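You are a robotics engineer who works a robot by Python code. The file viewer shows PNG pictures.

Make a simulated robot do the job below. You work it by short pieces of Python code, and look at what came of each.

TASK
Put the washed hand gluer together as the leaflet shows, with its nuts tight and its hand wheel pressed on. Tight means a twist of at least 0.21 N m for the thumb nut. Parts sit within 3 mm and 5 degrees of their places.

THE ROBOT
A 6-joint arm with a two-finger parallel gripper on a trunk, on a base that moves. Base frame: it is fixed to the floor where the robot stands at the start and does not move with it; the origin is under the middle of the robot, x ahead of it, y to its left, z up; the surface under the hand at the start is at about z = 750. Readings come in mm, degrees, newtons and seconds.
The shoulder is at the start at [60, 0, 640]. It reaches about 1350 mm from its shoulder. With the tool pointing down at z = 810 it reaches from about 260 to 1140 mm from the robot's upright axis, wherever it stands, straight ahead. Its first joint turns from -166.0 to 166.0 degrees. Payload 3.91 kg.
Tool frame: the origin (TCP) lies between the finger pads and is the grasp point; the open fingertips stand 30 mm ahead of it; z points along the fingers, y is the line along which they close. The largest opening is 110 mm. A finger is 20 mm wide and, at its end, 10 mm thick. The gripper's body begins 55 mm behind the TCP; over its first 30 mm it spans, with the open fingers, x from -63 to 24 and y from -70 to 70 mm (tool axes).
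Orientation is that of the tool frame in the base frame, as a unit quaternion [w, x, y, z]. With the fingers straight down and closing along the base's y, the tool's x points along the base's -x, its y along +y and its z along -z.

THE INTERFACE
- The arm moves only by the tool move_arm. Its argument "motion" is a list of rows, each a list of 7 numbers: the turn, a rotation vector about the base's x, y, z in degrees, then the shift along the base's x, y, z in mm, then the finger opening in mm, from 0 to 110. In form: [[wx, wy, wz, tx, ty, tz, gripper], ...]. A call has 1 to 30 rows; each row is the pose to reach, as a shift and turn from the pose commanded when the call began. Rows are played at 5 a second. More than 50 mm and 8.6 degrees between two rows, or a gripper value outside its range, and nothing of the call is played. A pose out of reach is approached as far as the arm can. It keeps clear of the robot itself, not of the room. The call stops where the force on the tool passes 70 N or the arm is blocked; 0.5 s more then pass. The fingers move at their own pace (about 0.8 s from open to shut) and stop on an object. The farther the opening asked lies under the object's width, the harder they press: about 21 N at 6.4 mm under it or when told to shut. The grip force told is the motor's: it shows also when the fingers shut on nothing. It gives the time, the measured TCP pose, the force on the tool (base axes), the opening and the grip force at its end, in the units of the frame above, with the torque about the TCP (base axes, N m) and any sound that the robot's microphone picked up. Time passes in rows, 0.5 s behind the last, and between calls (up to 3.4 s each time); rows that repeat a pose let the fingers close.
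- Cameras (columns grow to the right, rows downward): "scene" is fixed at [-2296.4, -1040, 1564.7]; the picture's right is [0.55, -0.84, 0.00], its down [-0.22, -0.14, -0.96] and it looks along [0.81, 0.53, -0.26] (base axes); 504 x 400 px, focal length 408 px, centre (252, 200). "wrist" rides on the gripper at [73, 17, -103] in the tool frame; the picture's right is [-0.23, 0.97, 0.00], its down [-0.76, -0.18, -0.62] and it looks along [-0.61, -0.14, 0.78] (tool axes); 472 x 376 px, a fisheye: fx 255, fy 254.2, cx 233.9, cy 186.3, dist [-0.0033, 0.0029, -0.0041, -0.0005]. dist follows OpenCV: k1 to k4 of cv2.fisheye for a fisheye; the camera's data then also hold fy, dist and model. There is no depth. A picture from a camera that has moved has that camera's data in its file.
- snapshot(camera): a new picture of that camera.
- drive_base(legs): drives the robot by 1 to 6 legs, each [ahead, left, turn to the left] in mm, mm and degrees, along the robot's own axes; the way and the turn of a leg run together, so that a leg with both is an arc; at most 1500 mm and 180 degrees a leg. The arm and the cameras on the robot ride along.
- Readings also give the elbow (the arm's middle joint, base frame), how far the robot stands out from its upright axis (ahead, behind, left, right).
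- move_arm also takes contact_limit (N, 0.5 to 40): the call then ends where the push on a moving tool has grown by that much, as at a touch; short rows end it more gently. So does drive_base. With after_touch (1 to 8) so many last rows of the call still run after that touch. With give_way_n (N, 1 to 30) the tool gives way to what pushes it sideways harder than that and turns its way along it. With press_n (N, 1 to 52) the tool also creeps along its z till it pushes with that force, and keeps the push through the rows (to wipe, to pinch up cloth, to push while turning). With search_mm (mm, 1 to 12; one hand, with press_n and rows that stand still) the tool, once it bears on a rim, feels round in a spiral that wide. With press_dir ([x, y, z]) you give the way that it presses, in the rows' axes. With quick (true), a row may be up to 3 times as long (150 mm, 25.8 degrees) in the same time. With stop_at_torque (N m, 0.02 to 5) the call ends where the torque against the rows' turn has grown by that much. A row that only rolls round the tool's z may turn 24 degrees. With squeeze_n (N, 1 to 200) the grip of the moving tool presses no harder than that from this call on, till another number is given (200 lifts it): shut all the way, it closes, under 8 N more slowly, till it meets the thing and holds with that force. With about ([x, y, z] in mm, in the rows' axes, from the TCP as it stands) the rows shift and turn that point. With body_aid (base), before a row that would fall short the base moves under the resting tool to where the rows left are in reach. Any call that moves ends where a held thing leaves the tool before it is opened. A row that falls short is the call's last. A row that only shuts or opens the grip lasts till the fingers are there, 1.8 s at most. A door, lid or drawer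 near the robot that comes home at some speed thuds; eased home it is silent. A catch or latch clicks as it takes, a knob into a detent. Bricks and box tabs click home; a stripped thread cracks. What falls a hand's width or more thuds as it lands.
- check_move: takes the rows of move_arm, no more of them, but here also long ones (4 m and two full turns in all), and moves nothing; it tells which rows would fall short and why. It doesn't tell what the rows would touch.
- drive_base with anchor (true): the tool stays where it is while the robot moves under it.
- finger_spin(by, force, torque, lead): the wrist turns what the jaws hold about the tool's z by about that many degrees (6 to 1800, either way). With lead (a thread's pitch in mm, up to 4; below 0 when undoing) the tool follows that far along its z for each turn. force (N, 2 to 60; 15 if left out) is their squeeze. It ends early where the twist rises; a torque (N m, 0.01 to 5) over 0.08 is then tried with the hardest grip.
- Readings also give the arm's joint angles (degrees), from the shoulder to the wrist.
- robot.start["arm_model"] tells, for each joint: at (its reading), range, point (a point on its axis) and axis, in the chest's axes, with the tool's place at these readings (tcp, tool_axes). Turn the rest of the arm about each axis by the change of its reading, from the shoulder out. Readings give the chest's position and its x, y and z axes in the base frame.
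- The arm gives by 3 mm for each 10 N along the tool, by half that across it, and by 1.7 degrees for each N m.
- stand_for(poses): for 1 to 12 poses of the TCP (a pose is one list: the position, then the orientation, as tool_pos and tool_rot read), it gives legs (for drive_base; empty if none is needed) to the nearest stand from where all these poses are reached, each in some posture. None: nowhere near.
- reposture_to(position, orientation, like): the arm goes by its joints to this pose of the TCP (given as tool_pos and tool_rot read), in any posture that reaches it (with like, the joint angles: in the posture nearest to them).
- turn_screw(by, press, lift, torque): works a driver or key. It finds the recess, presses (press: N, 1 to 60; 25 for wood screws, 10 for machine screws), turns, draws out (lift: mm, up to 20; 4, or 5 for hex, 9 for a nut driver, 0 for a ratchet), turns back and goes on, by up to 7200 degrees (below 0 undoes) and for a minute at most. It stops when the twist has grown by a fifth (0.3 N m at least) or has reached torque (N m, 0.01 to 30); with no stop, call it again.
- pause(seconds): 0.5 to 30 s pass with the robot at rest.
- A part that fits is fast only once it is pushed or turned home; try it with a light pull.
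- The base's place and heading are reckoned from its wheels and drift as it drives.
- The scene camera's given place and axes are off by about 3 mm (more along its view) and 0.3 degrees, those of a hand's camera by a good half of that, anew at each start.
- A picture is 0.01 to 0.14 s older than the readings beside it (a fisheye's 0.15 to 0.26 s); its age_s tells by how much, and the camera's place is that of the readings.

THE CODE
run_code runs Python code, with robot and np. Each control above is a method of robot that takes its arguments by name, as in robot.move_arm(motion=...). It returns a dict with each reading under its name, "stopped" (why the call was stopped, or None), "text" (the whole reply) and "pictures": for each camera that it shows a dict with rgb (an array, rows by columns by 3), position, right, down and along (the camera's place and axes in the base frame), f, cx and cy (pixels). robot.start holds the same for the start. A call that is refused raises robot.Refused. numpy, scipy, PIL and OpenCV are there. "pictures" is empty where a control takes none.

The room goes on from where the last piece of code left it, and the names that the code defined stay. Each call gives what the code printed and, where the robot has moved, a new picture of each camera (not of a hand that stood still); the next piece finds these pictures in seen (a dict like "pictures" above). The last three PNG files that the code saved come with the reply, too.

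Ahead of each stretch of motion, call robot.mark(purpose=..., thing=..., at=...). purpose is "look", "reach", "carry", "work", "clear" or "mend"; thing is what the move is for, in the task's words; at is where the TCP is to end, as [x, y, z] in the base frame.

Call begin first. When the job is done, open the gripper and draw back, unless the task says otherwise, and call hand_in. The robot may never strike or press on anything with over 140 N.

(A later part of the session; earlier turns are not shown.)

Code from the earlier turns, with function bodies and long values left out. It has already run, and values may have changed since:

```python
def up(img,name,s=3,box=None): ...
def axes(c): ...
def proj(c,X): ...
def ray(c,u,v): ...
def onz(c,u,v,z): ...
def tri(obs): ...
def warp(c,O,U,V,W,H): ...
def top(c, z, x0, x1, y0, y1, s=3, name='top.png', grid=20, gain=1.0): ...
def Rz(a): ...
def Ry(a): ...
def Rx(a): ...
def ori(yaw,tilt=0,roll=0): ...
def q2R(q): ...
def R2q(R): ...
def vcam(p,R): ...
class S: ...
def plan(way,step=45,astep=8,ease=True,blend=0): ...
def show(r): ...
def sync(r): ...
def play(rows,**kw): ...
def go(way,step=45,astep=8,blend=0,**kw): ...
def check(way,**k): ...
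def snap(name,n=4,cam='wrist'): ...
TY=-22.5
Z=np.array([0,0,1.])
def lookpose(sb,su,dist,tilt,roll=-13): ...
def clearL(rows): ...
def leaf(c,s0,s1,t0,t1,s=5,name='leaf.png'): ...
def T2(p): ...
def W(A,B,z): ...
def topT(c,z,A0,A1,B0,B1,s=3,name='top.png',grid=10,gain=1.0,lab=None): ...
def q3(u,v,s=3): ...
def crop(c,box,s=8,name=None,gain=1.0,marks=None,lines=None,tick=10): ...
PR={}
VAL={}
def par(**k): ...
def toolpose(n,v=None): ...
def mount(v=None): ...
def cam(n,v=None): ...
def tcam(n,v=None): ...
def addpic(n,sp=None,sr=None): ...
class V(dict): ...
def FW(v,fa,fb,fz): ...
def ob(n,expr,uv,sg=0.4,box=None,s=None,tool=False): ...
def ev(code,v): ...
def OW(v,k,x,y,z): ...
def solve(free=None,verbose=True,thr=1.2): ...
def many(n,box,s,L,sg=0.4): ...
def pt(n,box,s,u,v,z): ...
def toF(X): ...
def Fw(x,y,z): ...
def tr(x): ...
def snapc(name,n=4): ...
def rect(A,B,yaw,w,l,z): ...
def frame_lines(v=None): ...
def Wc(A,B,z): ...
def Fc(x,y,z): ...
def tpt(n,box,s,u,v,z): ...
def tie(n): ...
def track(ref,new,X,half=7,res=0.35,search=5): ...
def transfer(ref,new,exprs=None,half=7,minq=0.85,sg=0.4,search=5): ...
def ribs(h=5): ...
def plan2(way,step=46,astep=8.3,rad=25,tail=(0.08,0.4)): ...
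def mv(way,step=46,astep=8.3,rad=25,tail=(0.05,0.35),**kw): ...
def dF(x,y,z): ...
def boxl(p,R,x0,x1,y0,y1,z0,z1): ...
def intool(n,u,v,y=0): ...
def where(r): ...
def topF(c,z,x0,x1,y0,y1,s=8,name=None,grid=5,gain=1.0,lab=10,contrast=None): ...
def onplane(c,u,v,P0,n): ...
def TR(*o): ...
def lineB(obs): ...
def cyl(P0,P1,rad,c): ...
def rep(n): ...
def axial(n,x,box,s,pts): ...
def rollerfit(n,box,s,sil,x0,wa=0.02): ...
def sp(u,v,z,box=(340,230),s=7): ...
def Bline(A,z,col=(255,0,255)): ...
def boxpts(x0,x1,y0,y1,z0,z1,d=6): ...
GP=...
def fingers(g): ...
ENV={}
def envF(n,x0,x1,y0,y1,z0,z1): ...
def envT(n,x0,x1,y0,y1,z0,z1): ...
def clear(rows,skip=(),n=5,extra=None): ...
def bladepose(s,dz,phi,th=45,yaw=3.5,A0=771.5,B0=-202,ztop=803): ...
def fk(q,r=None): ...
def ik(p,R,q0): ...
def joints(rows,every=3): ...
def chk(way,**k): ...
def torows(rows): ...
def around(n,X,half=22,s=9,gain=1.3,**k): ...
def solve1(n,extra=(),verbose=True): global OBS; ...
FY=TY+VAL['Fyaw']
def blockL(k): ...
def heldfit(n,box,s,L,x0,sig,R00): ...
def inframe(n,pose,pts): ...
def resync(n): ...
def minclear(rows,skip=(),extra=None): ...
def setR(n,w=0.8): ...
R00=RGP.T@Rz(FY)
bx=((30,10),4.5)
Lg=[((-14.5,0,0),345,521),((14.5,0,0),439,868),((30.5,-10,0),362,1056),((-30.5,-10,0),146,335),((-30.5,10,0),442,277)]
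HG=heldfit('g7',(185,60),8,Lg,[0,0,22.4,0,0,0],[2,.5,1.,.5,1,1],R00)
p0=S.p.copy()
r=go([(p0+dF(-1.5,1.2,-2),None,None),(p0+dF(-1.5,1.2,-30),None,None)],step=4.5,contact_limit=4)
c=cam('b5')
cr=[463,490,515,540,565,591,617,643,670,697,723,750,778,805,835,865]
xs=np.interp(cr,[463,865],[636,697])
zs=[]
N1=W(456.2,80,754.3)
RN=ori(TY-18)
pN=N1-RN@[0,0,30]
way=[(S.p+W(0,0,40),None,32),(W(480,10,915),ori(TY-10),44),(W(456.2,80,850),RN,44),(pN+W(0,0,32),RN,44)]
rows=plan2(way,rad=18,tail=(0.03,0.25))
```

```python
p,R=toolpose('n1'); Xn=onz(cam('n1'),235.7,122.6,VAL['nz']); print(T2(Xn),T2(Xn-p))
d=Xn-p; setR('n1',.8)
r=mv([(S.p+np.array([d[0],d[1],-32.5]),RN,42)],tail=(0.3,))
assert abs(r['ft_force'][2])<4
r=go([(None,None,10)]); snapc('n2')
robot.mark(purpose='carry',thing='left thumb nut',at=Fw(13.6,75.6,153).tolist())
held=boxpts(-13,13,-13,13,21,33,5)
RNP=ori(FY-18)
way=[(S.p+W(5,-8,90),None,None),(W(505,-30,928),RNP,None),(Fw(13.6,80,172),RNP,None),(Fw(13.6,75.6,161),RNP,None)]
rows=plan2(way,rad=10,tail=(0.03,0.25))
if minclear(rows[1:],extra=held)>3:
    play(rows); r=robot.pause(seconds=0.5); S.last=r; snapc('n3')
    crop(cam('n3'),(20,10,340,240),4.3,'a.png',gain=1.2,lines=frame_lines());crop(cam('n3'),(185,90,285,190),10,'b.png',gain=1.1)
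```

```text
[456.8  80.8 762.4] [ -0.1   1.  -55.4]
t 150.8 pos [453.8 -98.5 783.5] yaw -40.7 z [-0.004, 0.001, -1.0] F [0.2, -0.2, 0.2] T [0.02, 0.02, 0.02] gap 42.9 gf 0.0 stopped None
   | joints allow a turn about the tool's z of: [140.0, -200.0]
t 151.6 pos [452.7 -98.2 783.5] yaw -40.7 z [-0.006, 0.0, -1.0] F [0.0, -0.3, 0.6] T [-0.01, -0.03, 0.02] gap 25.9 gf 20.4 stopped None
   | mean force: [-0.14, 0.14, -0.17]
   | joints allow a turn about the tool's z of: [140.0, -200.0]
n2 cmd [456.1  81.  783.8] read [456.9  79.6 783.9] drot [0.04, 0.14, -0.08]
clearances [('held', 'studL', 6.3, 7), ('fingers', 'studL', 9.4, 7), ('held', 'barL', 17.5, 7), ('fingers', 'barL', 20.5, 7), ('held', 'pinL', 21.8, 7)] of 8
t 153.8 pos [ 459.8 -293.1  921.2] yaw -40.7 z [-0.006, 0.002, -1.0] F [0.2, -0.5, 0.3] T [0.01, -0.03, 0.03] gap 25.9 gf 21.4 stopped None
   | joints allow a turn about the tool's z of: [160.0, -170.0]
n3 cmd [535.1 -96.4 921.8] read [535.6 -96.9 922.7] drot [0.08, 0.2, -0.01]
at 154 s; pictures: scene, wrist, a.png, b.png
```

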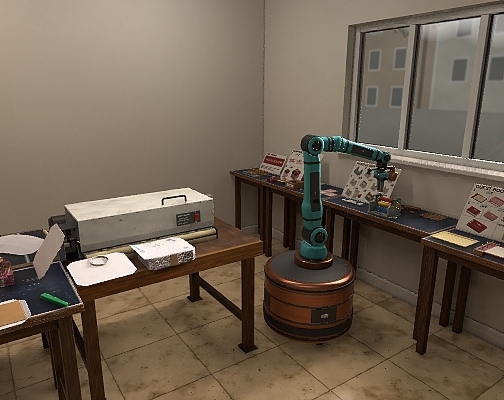

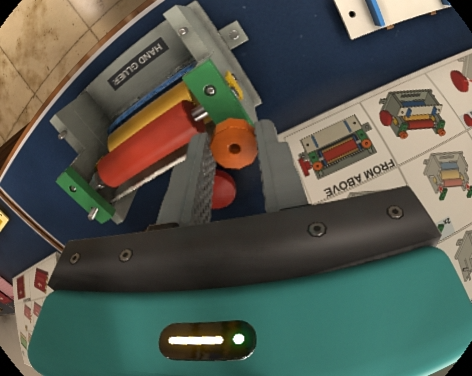

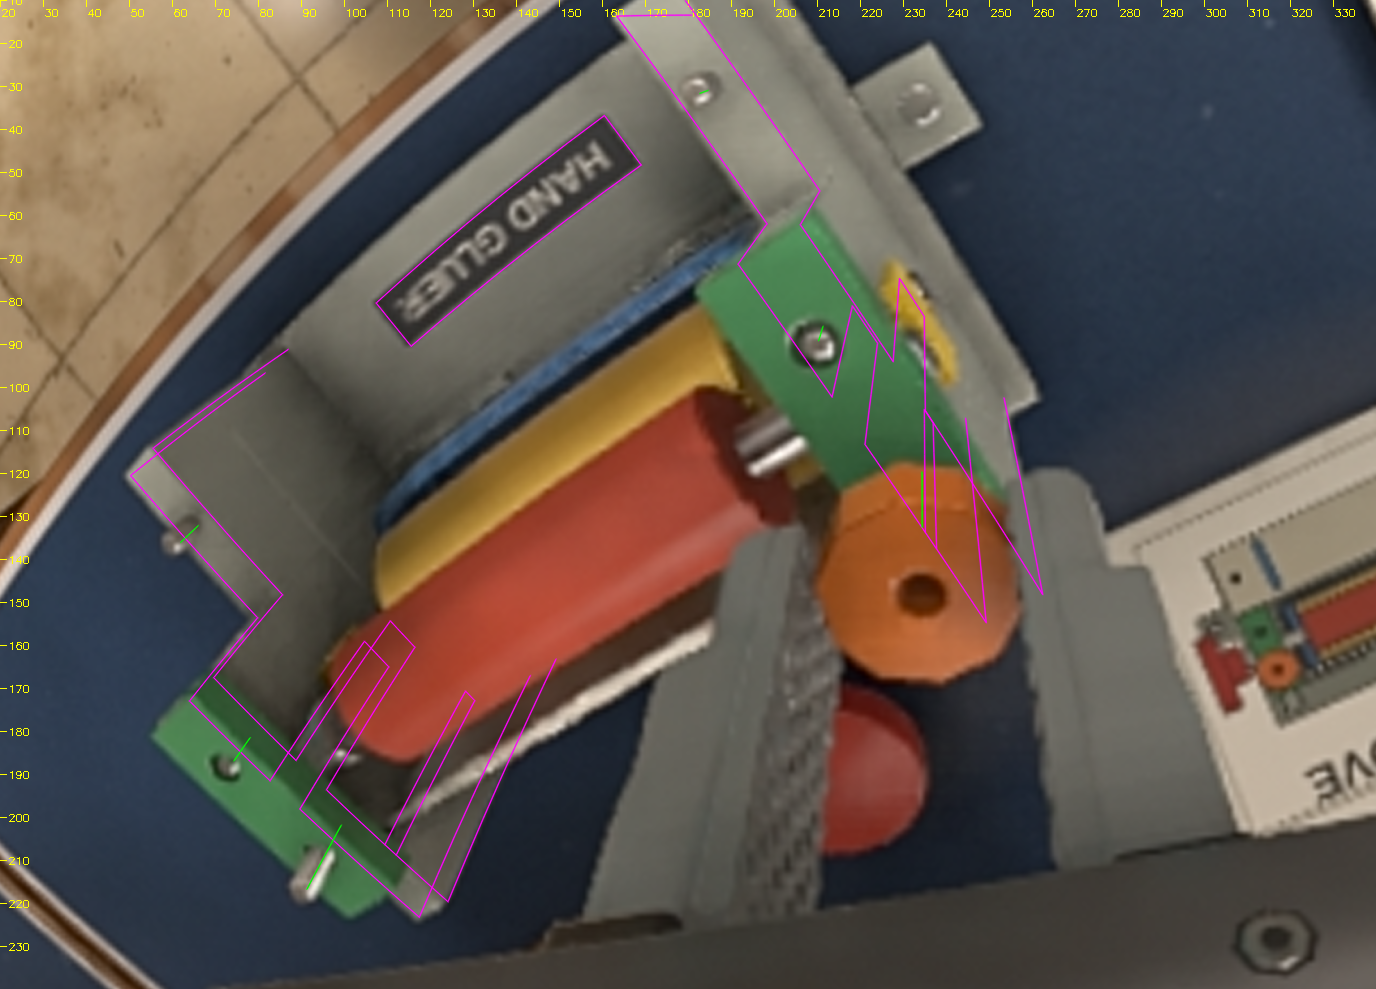

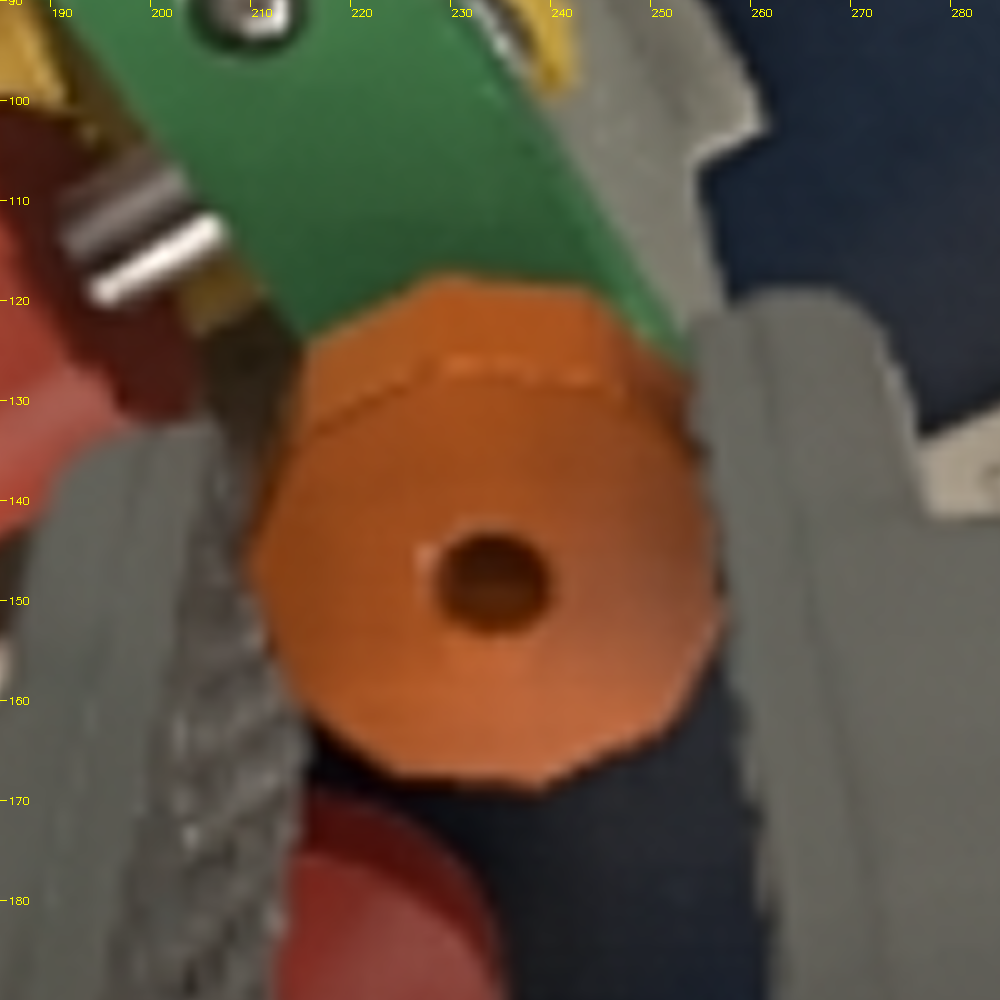

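```python
n='n3'
for k in 'xyz': PR[n+'_'+k]=(0,1.2)
many(n,(20,10),4.3,[('F(p1,bp,h1+hp)',699,91),('F(p2,bp,h2+hp)',816,344),('F(p1,-bp,h1+hp)',175,542),('F(p2,-bp,h2+hp)',226,766),('F(la0,lb,0)',603,116),('F(la1,lb,0)',640,164),('F(la0,-lb,0)',376,303),('F(la1,-lb,0)',410,346),('F(luga0,lugb,lugz)',933,42),('F(luga1,lugb,lugz)',984,126)])
solve1(n)
print({k:round(v,2) for k,v in VAL.items() if '_' not in k})
crop(cam(n),(20,10,300,250),4.3,'n3.png',lines=frame_lines())
```

```text
[(-0.2, 0.2), (0.4, -0.2), (0.1, 0.4), (0.5, -0.4), (0.2, -0.4), (0.2, 0.1), (-0.5, -0.1), (-0.3, 0.1), (-0.6, -0.1), (0.0, 0.2)]
n3 tcp in frame [ 14.5  75.  159.3] yaw -17.88 z*100 [  -0.6   -0.3 -100. ] true-cmd [ 0.9 -0.6 -1.7]
{'mx': np.float64(-2.79), 'my': np.float64(-0.9), 'mz': np.float64(0.16), 'mrx': np.float64(-0.06), 'mry': np.float64(-0.14), 'mrz': np.float64(-0.06), 'FA': np.float64(521.3), 'FB': np.float64(-171.94), 'Fz': np.float64(760.82), 'Fyaw': np.float64(-0.12), 'zt': np.float64(750.99), 'la0': np.float64(-70.25), 'la1': np.float64(-54.69), 'lb': np.float64(39.56), 'ca0': np.float64(-78.19), 'ca1': np.float64(-30.68), 'ca2': np.float64(44.03), 'bi': np.float64(70.35), 'bo': np.float64(81.54), 'h1': np.float64(67.44), 'h2': np.float64(101.29), 'sw': np.float64(4.79), 'g0': np.float64(23.41), 'g1': np.float64(27.08), 'p1': np.float64(-57.14), 'p2': np.float64(-15.37), 'p3': np.float64(13.63), 'bp': np.float64(75.6), 'hp': np.float64(8.1), 'hs': np.float64(20.53), 'hsl': np.float64(44.46), 'hg': np.float64(41.67), 'pRA': np.float64(522.14), 'pRB': np.float64(47.08), 'pLA': np.float64(523.82), 'pLB': np.float64(199.7), 'pz': np.float64(767.17), 'g1aA': np.float64(452.99), 'g1aB': np.float64(-3.85), 'g1bA': np.float64(445.03), 'g1bB': np.float64(23.56), 'g2aA': np.float64(628.74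), 'g2aB': np.float64(-520.36), 'g2bA': np.float64(657.42), 'g2bB': np.float64(-521.34), 'gz': np.float64(761.37), 'n1A': np.float64(456.26), 'n1B': np.float64(79.94), 'nz': np.float64(762.36), 'lfA': np.float64(617.05), 'lfB': np.float64(-88.72), 'lfz': np.float64(755.38), 'fo': np.float64(56.03), 'fw': np.float64(9.8), 'ft': np.float64(30.14), 'd1A': np.float64(517.73), 'd1B': np.float64(-305.26), 'd2A': np.float64(470.76), 'd2B': np.float64(-46.85), 'lugb': np.float64(111.27), 'luga0': np.float64(-42.63), 'luga1': np.float64(-18.11), 'lugz': np.float64(-7.29), 'n2A': np.float64(674.23), 'n2B': np.float64(-269.49), 'k1A': np.float64(557.67), 'k1B': np.float64(-7.73), 'k1yaw': np.float64(7.59), 'k2A': np.float64(718.61), 'k2B': np.float64(-514.93), 'k2yaw': np.float64(-53.03), 'kf': np.float64(11.1), 'ko': np.float64(9.7), 'ki': np.float64(6.68), 'kc': np.float64(5.16), 'kz0': np.float64(3.66), 'kz1': np.float64(23.2), 'kH': np.float64(26.96)}
at 154 s; pictures: n3.png
```

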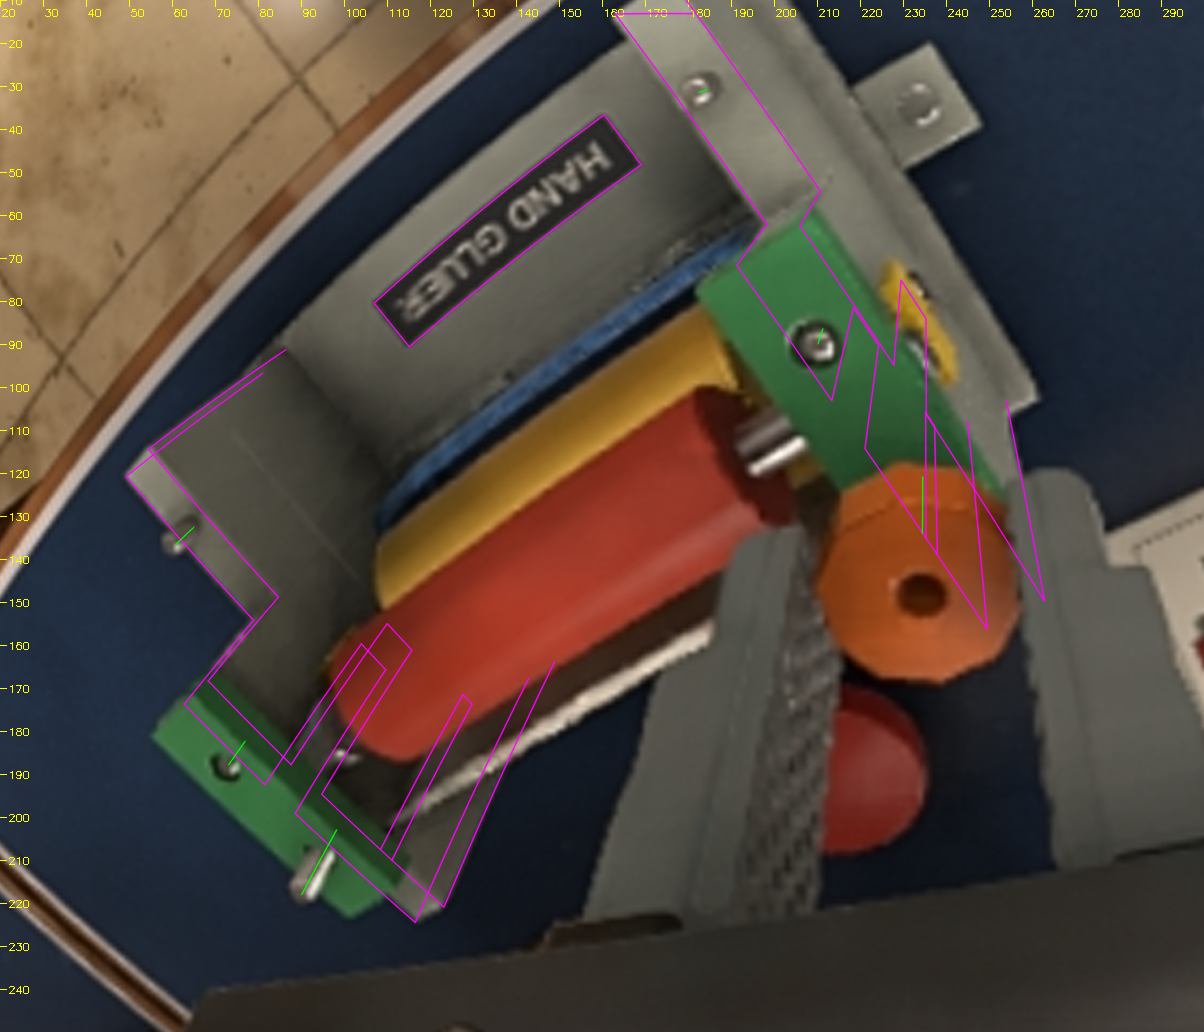

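```python
p,R=toolpose('n3')
for z in (20,21.3,22.5):
    h=tpt('n3',(0,0),1,234.3,148.4,z); print(z,h.round(2), toF(T2(p+R@(h+[0,0,12]))))
c=tcam('n3')
def tnut(x,y,ph,z): return [[np.array([x+14*np.cos(t),y+14*np.sin(t),z]) for t in np.radians(ph+36*np.arange(11))],[np.array([x+3.2*np.cos(t),y+3.2*np.sin(t),z]) for t in np.linspace(0,6.283,13)]]
h=tpt('n3',(0,0),1,234.3,148.4,21.3)
crop(c,(195,105,275,185),12,'n3b.png',lines=tnut(h[0],h[1],0,21.3)+tnut(h[0],h[1],0,33.3)[:1],gain=1.3)
crop(c,(195,105,275,185),12,'n3c.png',gain=1.3)
```

```text
20 [ 0.7  0.3 20. ] [ 13.7  75.4 127.3]
21.3 [-0.1  0.2 21.3] [ 14.4  75.  126. ]
22.5 [-0.7  0.  22.5] [ 15.   74.7 124.8]
at 154 s; pictures: n3b.png, n3c.png
```

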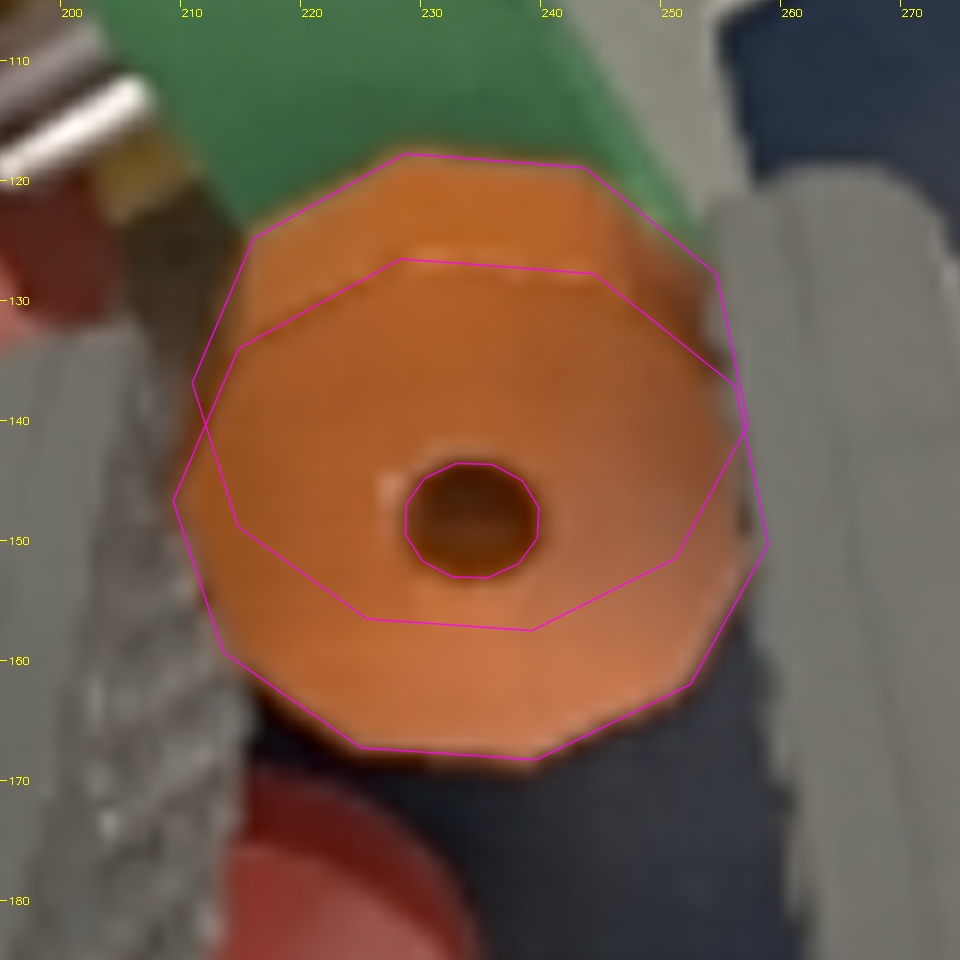

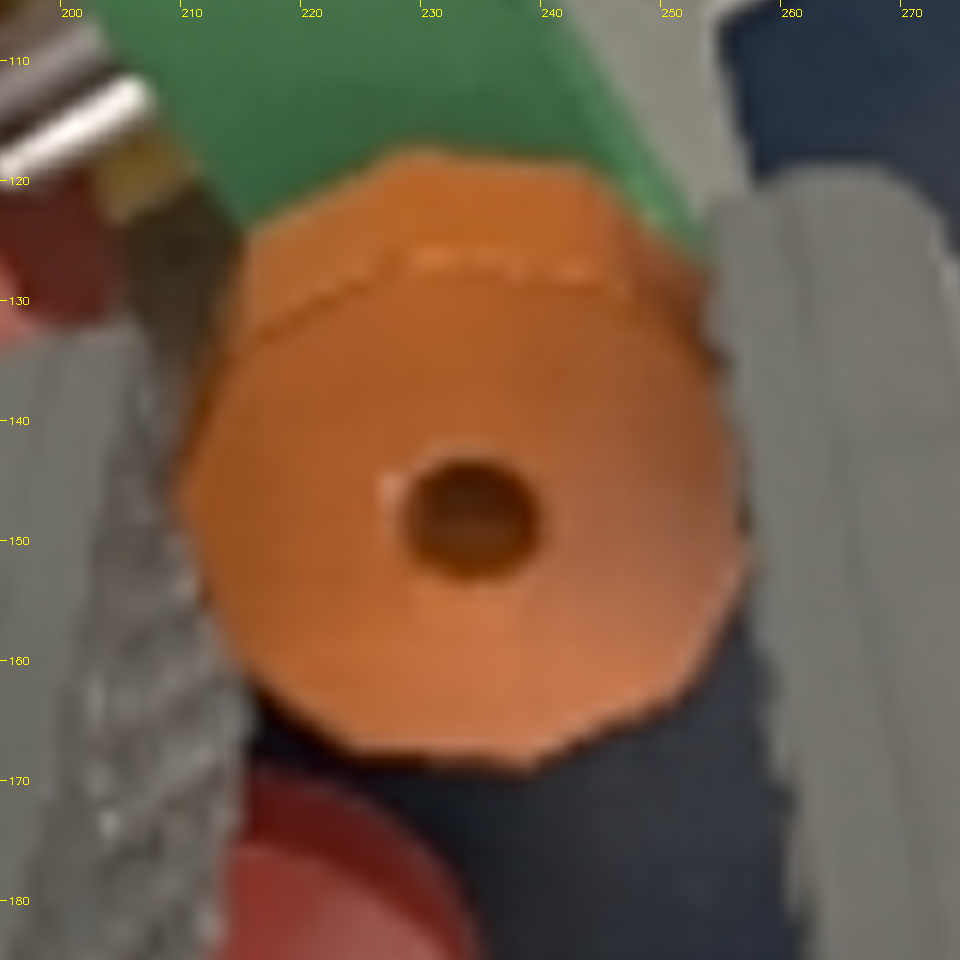

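```python
robot.mark(purpose='carry',thing='left thumb nut',at=Fw(13.6,75.6,152).tolist())
p0=S.p+dF(-0.7,0.5,0)
rows=[(p0-Z*d,S.R,S.g) for d in (2,4,6,8,10,12,14,16)]
r=play(rows,contact_limit=4); where(r)
```

```text
t 156.4 pos [ 456.2 -292.7  909.5] yaw -40.7 z [-0.003, 0.003, -1.0] F [-1.5, -1.0, 0.9] T [0.03, 0.01, -0.02] gap 25.4 gf 20.8 stopped stopped in row 8: the force on the tool changed by as much as was asked; the commanded pose now lies on the row's line, as far along as the tool got
   | joints allow a turn about the tool's z of: [160.0, -170.0]
   | stopped in row 8: the force on the tool changed by as much as was asked; the commanded pose now lies on the row's line, as far along as the tool got
F(table) [-1.  -1.5  0.9] T [ 23.9  20.7 -20. ] contact A,B if vertical None tcp [ 12.   76.1 148.7]
at 156 s; pictures: scene, wrist
```

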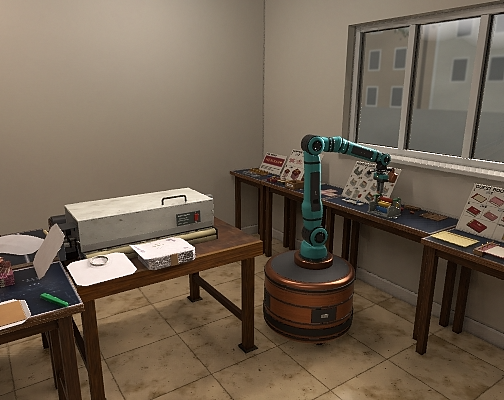

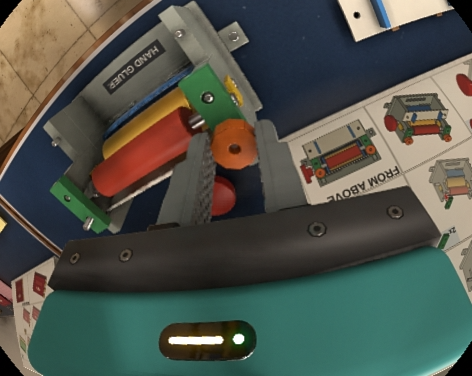

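```python
snapc('n4'); c=tcam('n4')
crop(c,(195,105,275,185),12,'n4b.png',lines=tnut(h[0],h[1],0,21.3)+tnut(h[0],h[1],0,33.3)[:1],gain=1.3)
crop(cam('n4'),(20,0,300,240),4.3,'n4.png',lines=frame_lines())
print(S.last['text'])
```

```text
n4 cmd [533.5 -95.8 909.5] read [535.8 -96.  909.2] drot [-0.14, 0.06, 0.08]
clock: 156.4
tool_pos: [456.2, -292.7, 909.5]
tool_rot: [-0.002, 0.348, 0.937, 0.001]
ft_force: [-1.5, -1.0, 0.9]
ft_torque: [0.03, 0.01, -0.02]
finger_gap: 25.4
gripper_force: 20.8
joint angles: [36.4, -8.8, 0.0, 115.9, 0.0, 73.0, 4.3]
elbow: [23.3, 21.8, 1234.2]
joints allow a turn about the tool's z of: [160.0, -170.0]
robot x, y, heading: [0.9, -3.1, -0.0]
stands out: [569.0, 305.0, 305.0, 393.0]
chest position: [61.9, -1.2, 640.2]
chest axes: [[1.0, -0.0001, -0.0019], [0.0001, 1.0, 0.0008], [0.0019, -0.0008, 1.0]]
stopped in row 8: the force on the tool changed by as much as was asked; the commanded pose now lies on the row's line, as far along as the tool got
at 156 s; pictures: n4b.png, n4.png
```

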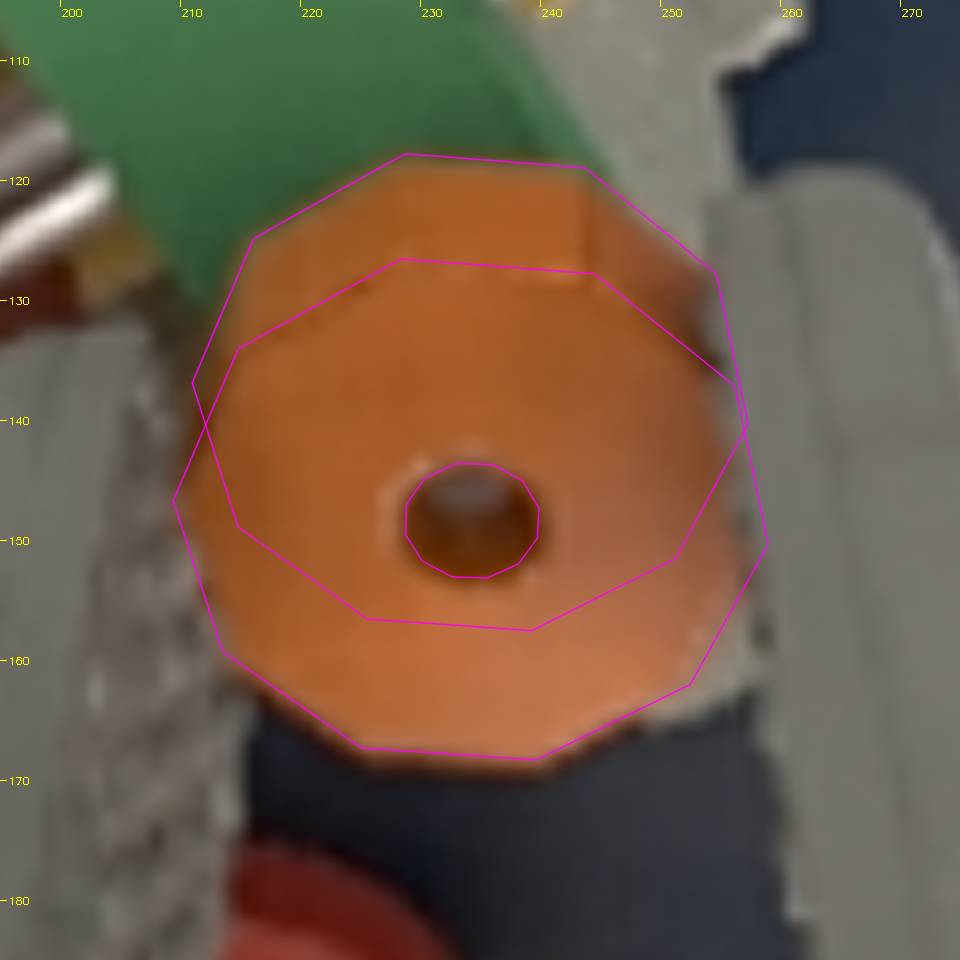

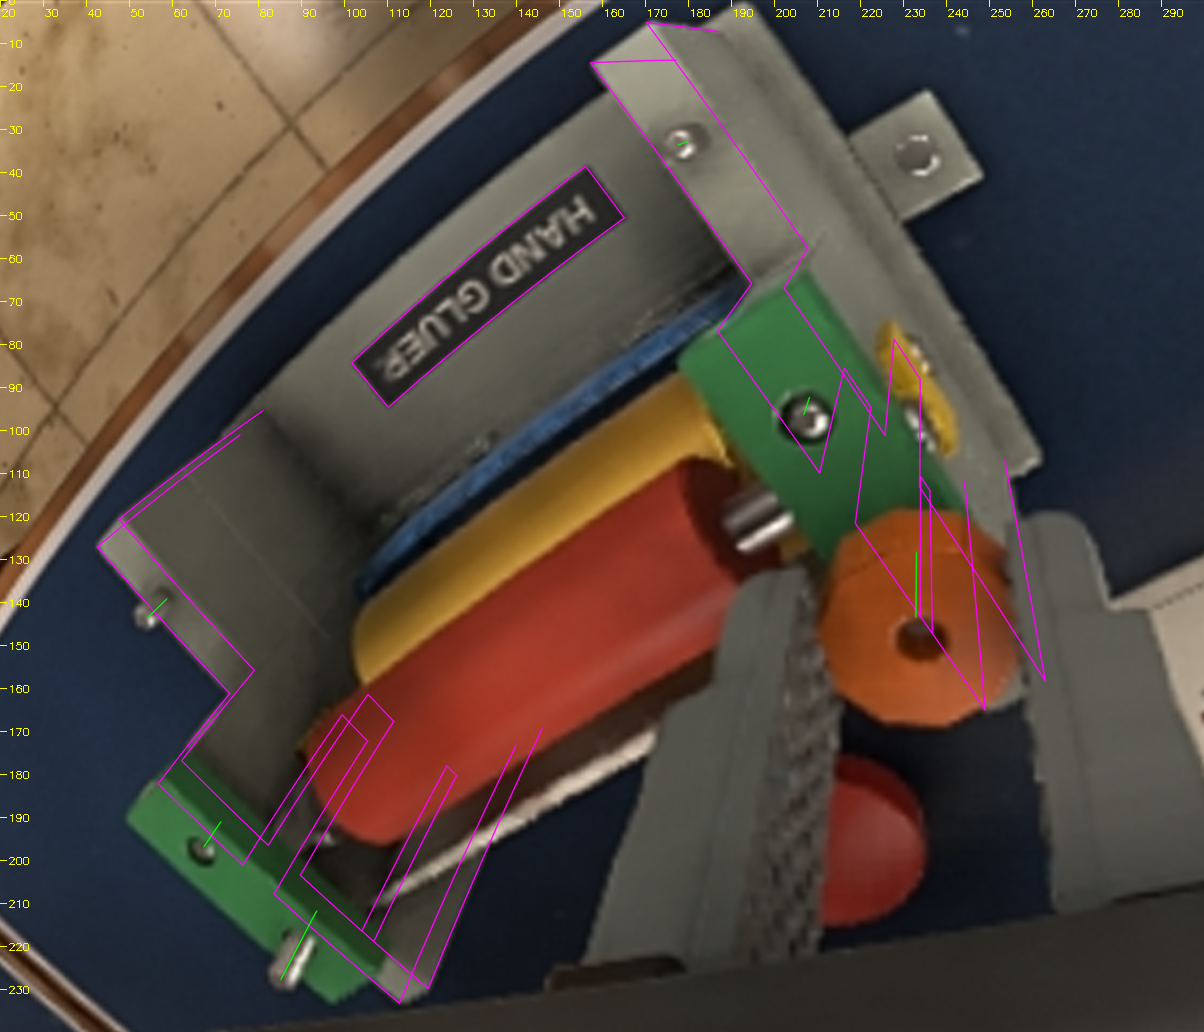

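```python
robot.mark(purpose='work',thing='left thumb nut',at=Fw(13.6,75.6,143).tolist())
r=robot.finger_spin(by=1800,force=15,torque=0.3,lead=1.0)
print(r['text']); S.last=r; sync(r); S.g=r['finger_gap']; where(r)
```

```text
clock: 222.4
tool_pos: [456.3, -293.5, 905.4]
tool_rot: [0.005, 1.0, -0.009, 0.0]
ft_force: [-1.1, 0.2, 0.9]
mean force: [-0.22, 0.35, -0.42]
ft_torque: [0.01, 0.0, 0.03]
finger_gap: 40.4
gripper_force: 0.0
joint angles: [36.3, -9.0, 0.0, 116.4, -0.5, 72.0, 144.8]
elbow: [21.2, 28.2, 1231.6]
robot x, y, heading: [0.9, -3.1, -0.0]
stands out: [557.0, 305.0, 305.0, 356.0]
chest position: [61.9, -1.2, 640.2]
chest axes: [[1.0, 0.0, -0.0019], [0.0, 1.0, 0.0008], [0.0019, -0.0008, 1.0]]
fingers rolled: 1220.0
strokes: 8
F(table) [-1.1 -0.2  0.9] T [ 9.2  3.8 30. ] contact A,B if vertical None tcp [ 12.4  75.4 144.6]
at 222 s; pictures: scene, wrist
```

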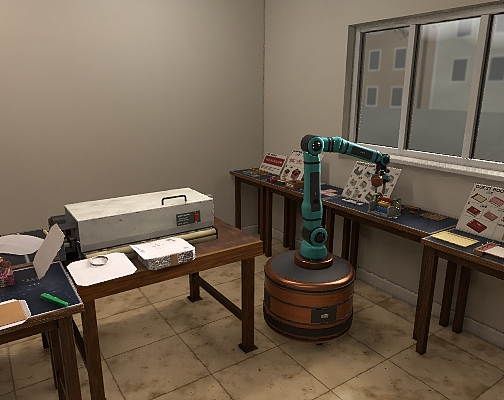

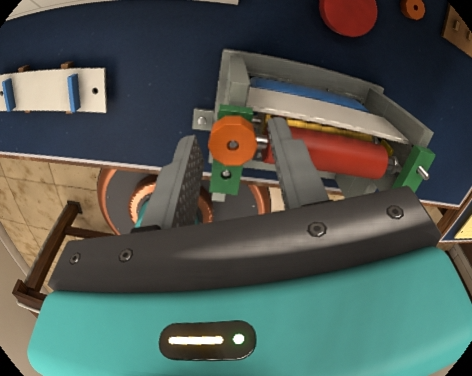

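```python
print({k:v for k,v in r.items() if k not in('text','pictures')})
snapc('n5'); c=cam('n5')
crop(c,(180,90,300,210),8,'n5b.png',gain=1.3)
crop(c,(180,20,460,240),4.3,'n5.png',lines=frame_lines(),gain=1.2)
```

```text
{'stopped': None, 'clock': 222.4, 'tool_pos': [456.3, -293.5, 905.4], 'tool_rot': [0.005, 1.0, -0.009, 0.0], 'ft_force': [-1.1, 0.2, 0.9], 'mean force': [-0.22, 0.35, -0.42], 'ft_torque': [0.01, 0.0, 0.03], 'finger_gap': 40.4, 'gripper_force': 0.0, 'joint angles': [36.3, -9.0, 0.0, 116.4, -0.5, 72.0, 144.8], 'elbow': [21.2, 28.2, 1231.6], 'robot x, y, heading': [0.9, -3.1, -0.0], 'stands out': [557.0, 305.0, 305.0, 356.0], 'chest position': [61.9, -1.2, 640.2], 'chest axes': [[1.0, 0.0, -0.0019], [0.0, 1.0, 0.0008], [0.0019, -0.0008, 1.0]], 'fingers rolled': 1220.0, 'strokes': 8}
n5 cmd [533.9 -96.5 905.4] read [533.5 -96.6 907.3] drot [-0.07, -0.14, 0.1]
at 222 s; pictures: n5b.png, n5.png
```

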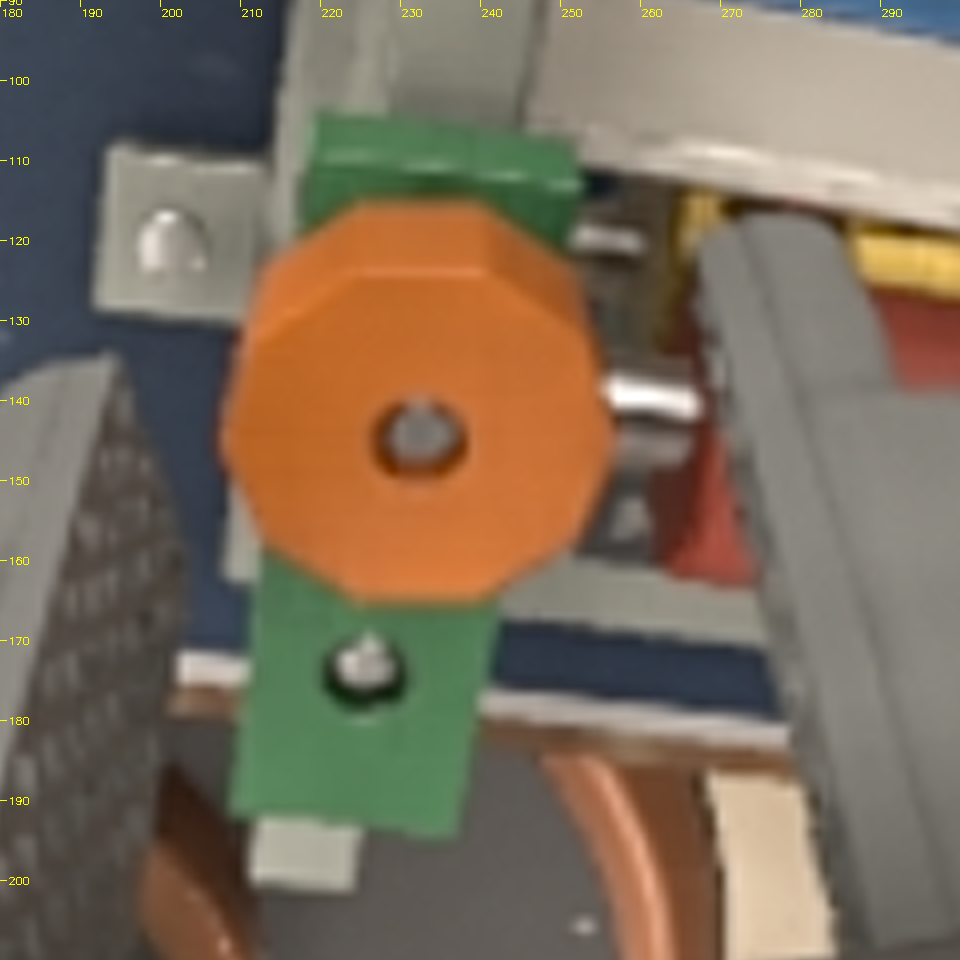

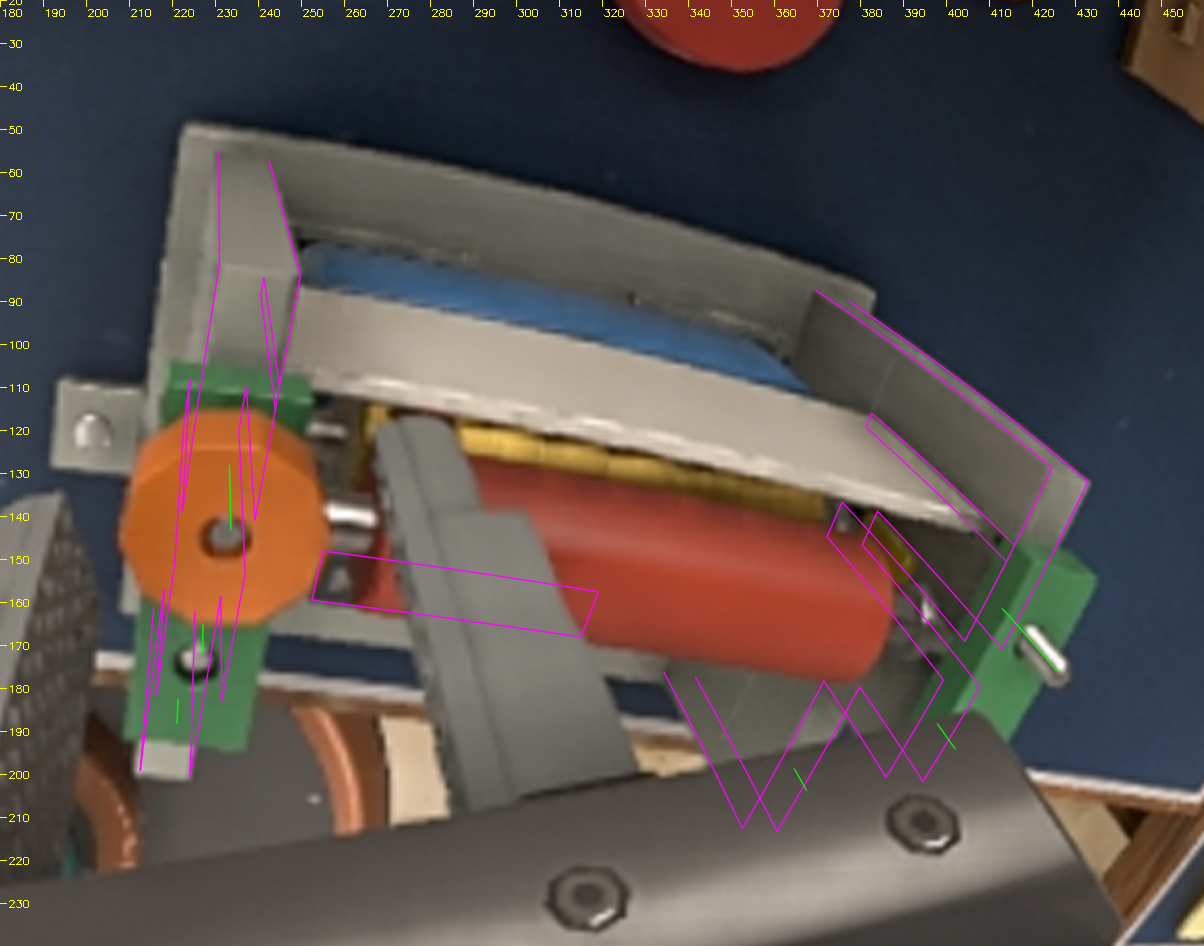

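```python
r=robot.finger_spin(by=900,force=15,torque=0.3,lead=1.0)
print(r['text']); S.last=r; sync(r); S.g=r['finger_gap']; where(r)
```

```text
clock: 254.3
tool_pos: [457.6, -294.2, 904.3]
tool_rot: [-0.001, 0.249, 0.969, -0.003]
ft_force: [0.1, 0.4, -0.4]
mean force: [-0.29, -0.1, 0.03]
ft_torque: [-0.01, 0.01, 0.01]
finger_gap: 40.1
gripper_force: 0.0
joint angles: [36.2, -8.7, 0.0, 116.3, -0.4, 72.2, -7.3]
elbow: [23.9, 27.2, 1235.1]
robot x, y, heading: [0.9, -3.1, -0.0]
stands out: [577.0, 305.0, 305.0, 376.0]
chest position: [62.0, -1.2, 640.2]
chest axes: [[1.0, 0.0, -0.002], [0.0, 1.0, 0.0008], [0.002, -0.0008, 1.0]]
fingers rolled: 267.0
strokes: 4
stopped: the twist at the wrist rose to the torque asked for
F(table) [-0.1  0.4 -0.4] T [-13.1   5.4  10. ] contact A,B if vertical None tcp [ 13.9  75.3 143.5]
at 254 s; pictures: scene, wrist
```

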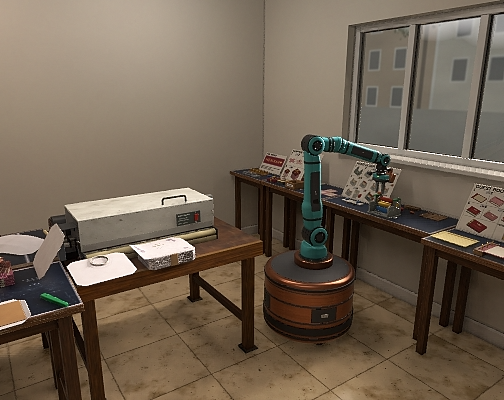

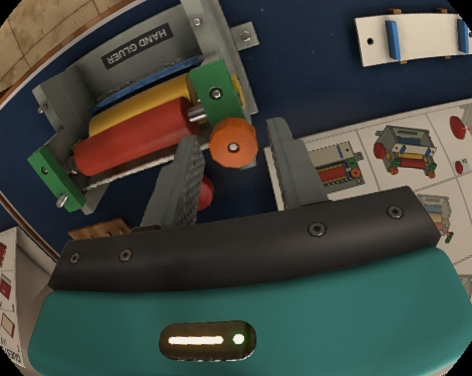

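```python
snapc('n6'); c=cam('n6')
crop(c,(180,50,300,180),8,'n6b.png',gain=1.3)
crop(c,(20,0,300,240),4.3,'n6.png',lines=frame_lines(),gain=1.2)
print(ENV)
print({k:(v[0].min(0),v[0].max(0),v[1]) for k,v in GP.items()})
```

```text
n6 cmd [535.4 -96.7 904.3] read [535.9 -95.3 905.4] drot [-0.03, -0.03, 0.1]
{'lowL': (array([ 442.8, -101.3,  760.5]), array([491.3, -89.9, 828.2])), 'highL': (array([ 490.6, -101.3,  760.5]), array([565.8, -89.9, 861.9])), 'studL': (array([532. , -98.9, 860.5]), array([538.1, -92.9, 882.5])), 'pinL': (array([502.9, -98.9, 860.5]), array([508.9, -92.9, 870.2])), 'pinFL': (array([460.9, -98.9, 820.5]), array([466.9, -92.9, 836.5])), 'lowR': (array([ 442.8, -253.9,  760.5]), array([ 491.3, -242.5,  828.2])), 'highR': (array([ 490.6, -253.9,  760.5]), array([ 565.8, -242.5,  861.9])), 'studR': (array([ 532. , -250.9,  860.5]), array([ 538.1, -244.9,  882.5])), 'pinR': (array([ 502.9, -250.9,  860.5]), array([ 508.9, -244.9,  870.2])), 'pinFR': (array([ 460.9, -250.9,  820.5]), array([ 466.9, -244.9,  836.5])), 'base': (array([ 438.3, -261.9,  751.5]), array([568.3, -81.9, 760.5])), 'table': (array([ 400, -560,  700]), array([825. , 330. , 750.5])), 'wall': (array([  847, -2000,     0]), array([ 950, 2000, 1060])), 'sill': (array([  778, -2000,  1054]), array([ 950, 2000, 1081])), 'leaflet0': (array([617, -88, 750]), array([815, 335, 777])), 'leaflet1': (array([629, -88, 777]), array([809, 335, 804])), 'leaflet3': (array([653, -88, 831]), array([797, 335, 858])), 'leaflet4': (array([665, -88, 858]), array([791, 335, 885])), 'leaflet5': (array([677, -88, 885]), array([785, 335, 912])), 'leaflet6': (array([689, -88, 912]), array([779, 335, 939])), 'leaflet7': (array([701, -88, 939]), array([773, 335, 966])), 'leaflet8': (array([713, -88, 966]), array([767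, 335, 993])), 'leaflet9': (array([725, -88, 993]), array([ 761,  335, 1020])), 'wheel': (array([ 635, -210,  750]), array([ 695, -150,  780])), 'plate': (array([490,  32, 750]), array([550, 215, 782])), 'blade': (array([ 543.3, -248.9,  802.8]), array([548.3, -94.9, 850.8])), 'yroll': (array([ 504.3, -222.9,  788.8]), array([ 536.3, -120.9,  826.8])), 'cradle': (array([ 655, -465,  750]), array([ 790, -320,  759])), 'leaf2_0': (array([  612, -1000,   750]), array([ 815, -613,  777])), 'leaf2_1': (array([  624, -1000,   777]), array([ 809, -613,  804])), 'leaf2_2': (array([  636, -1000,   804]), array([ 803, -613,  831])), 'leaf2_3': (array([  648, -1000,   831]), array([ 797, -613,  858])), 'leaf2_4': (array([  660, -1000,   858]), array([ 791, -613,  885])), 'leaf2_5': (array([  672, -1000,   885]), array([ 785, -613,  912])), 'leaf2_6': (array([  684, -1000,   912]), array([ 779, -613,  939])), 'leaf2_7': (array([  696, -1000,   939]), array([ 773, -613,  966])), 'leaf2_8': (array([  708, -1000,   966]), array([ 767, -613,  993])), 'leaf2_9': (array([  720, -1000,   993]), array([ 761, -613, 1020])), 'rroll': (array([ 505.3, -222.9,  832.8]), array([ 535.3, -120.9,  862.3])), 'barR': (array([ 489.8, -257.9,  861.8]), array([ 551. , -237.4,  871.3])), 'barL': (array([ 489.8, -106.4,  861.8]), array([551. , -85.9, 871.3]))}
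{'body': (array([ -63.,  -70., -100.]), array([ 24.,  70., -55.]), 0), 'copper': (array([-135.4,  -30. , -113.7]), array([-55.8,  30. , -29.2]), 0), 'cam': (array([  40.,   16., -130.]), array([  80.,   16., -111.]), 17), 'flange': (array([   0.,    0., -155.]), array([   0.,    0., -125.]), 40), 'wrist': (array([   0.,    0., -205.]), array([   0.,    0., -205.]), 62)}
at 254 s; pictures: n6b.png, n6.png
```

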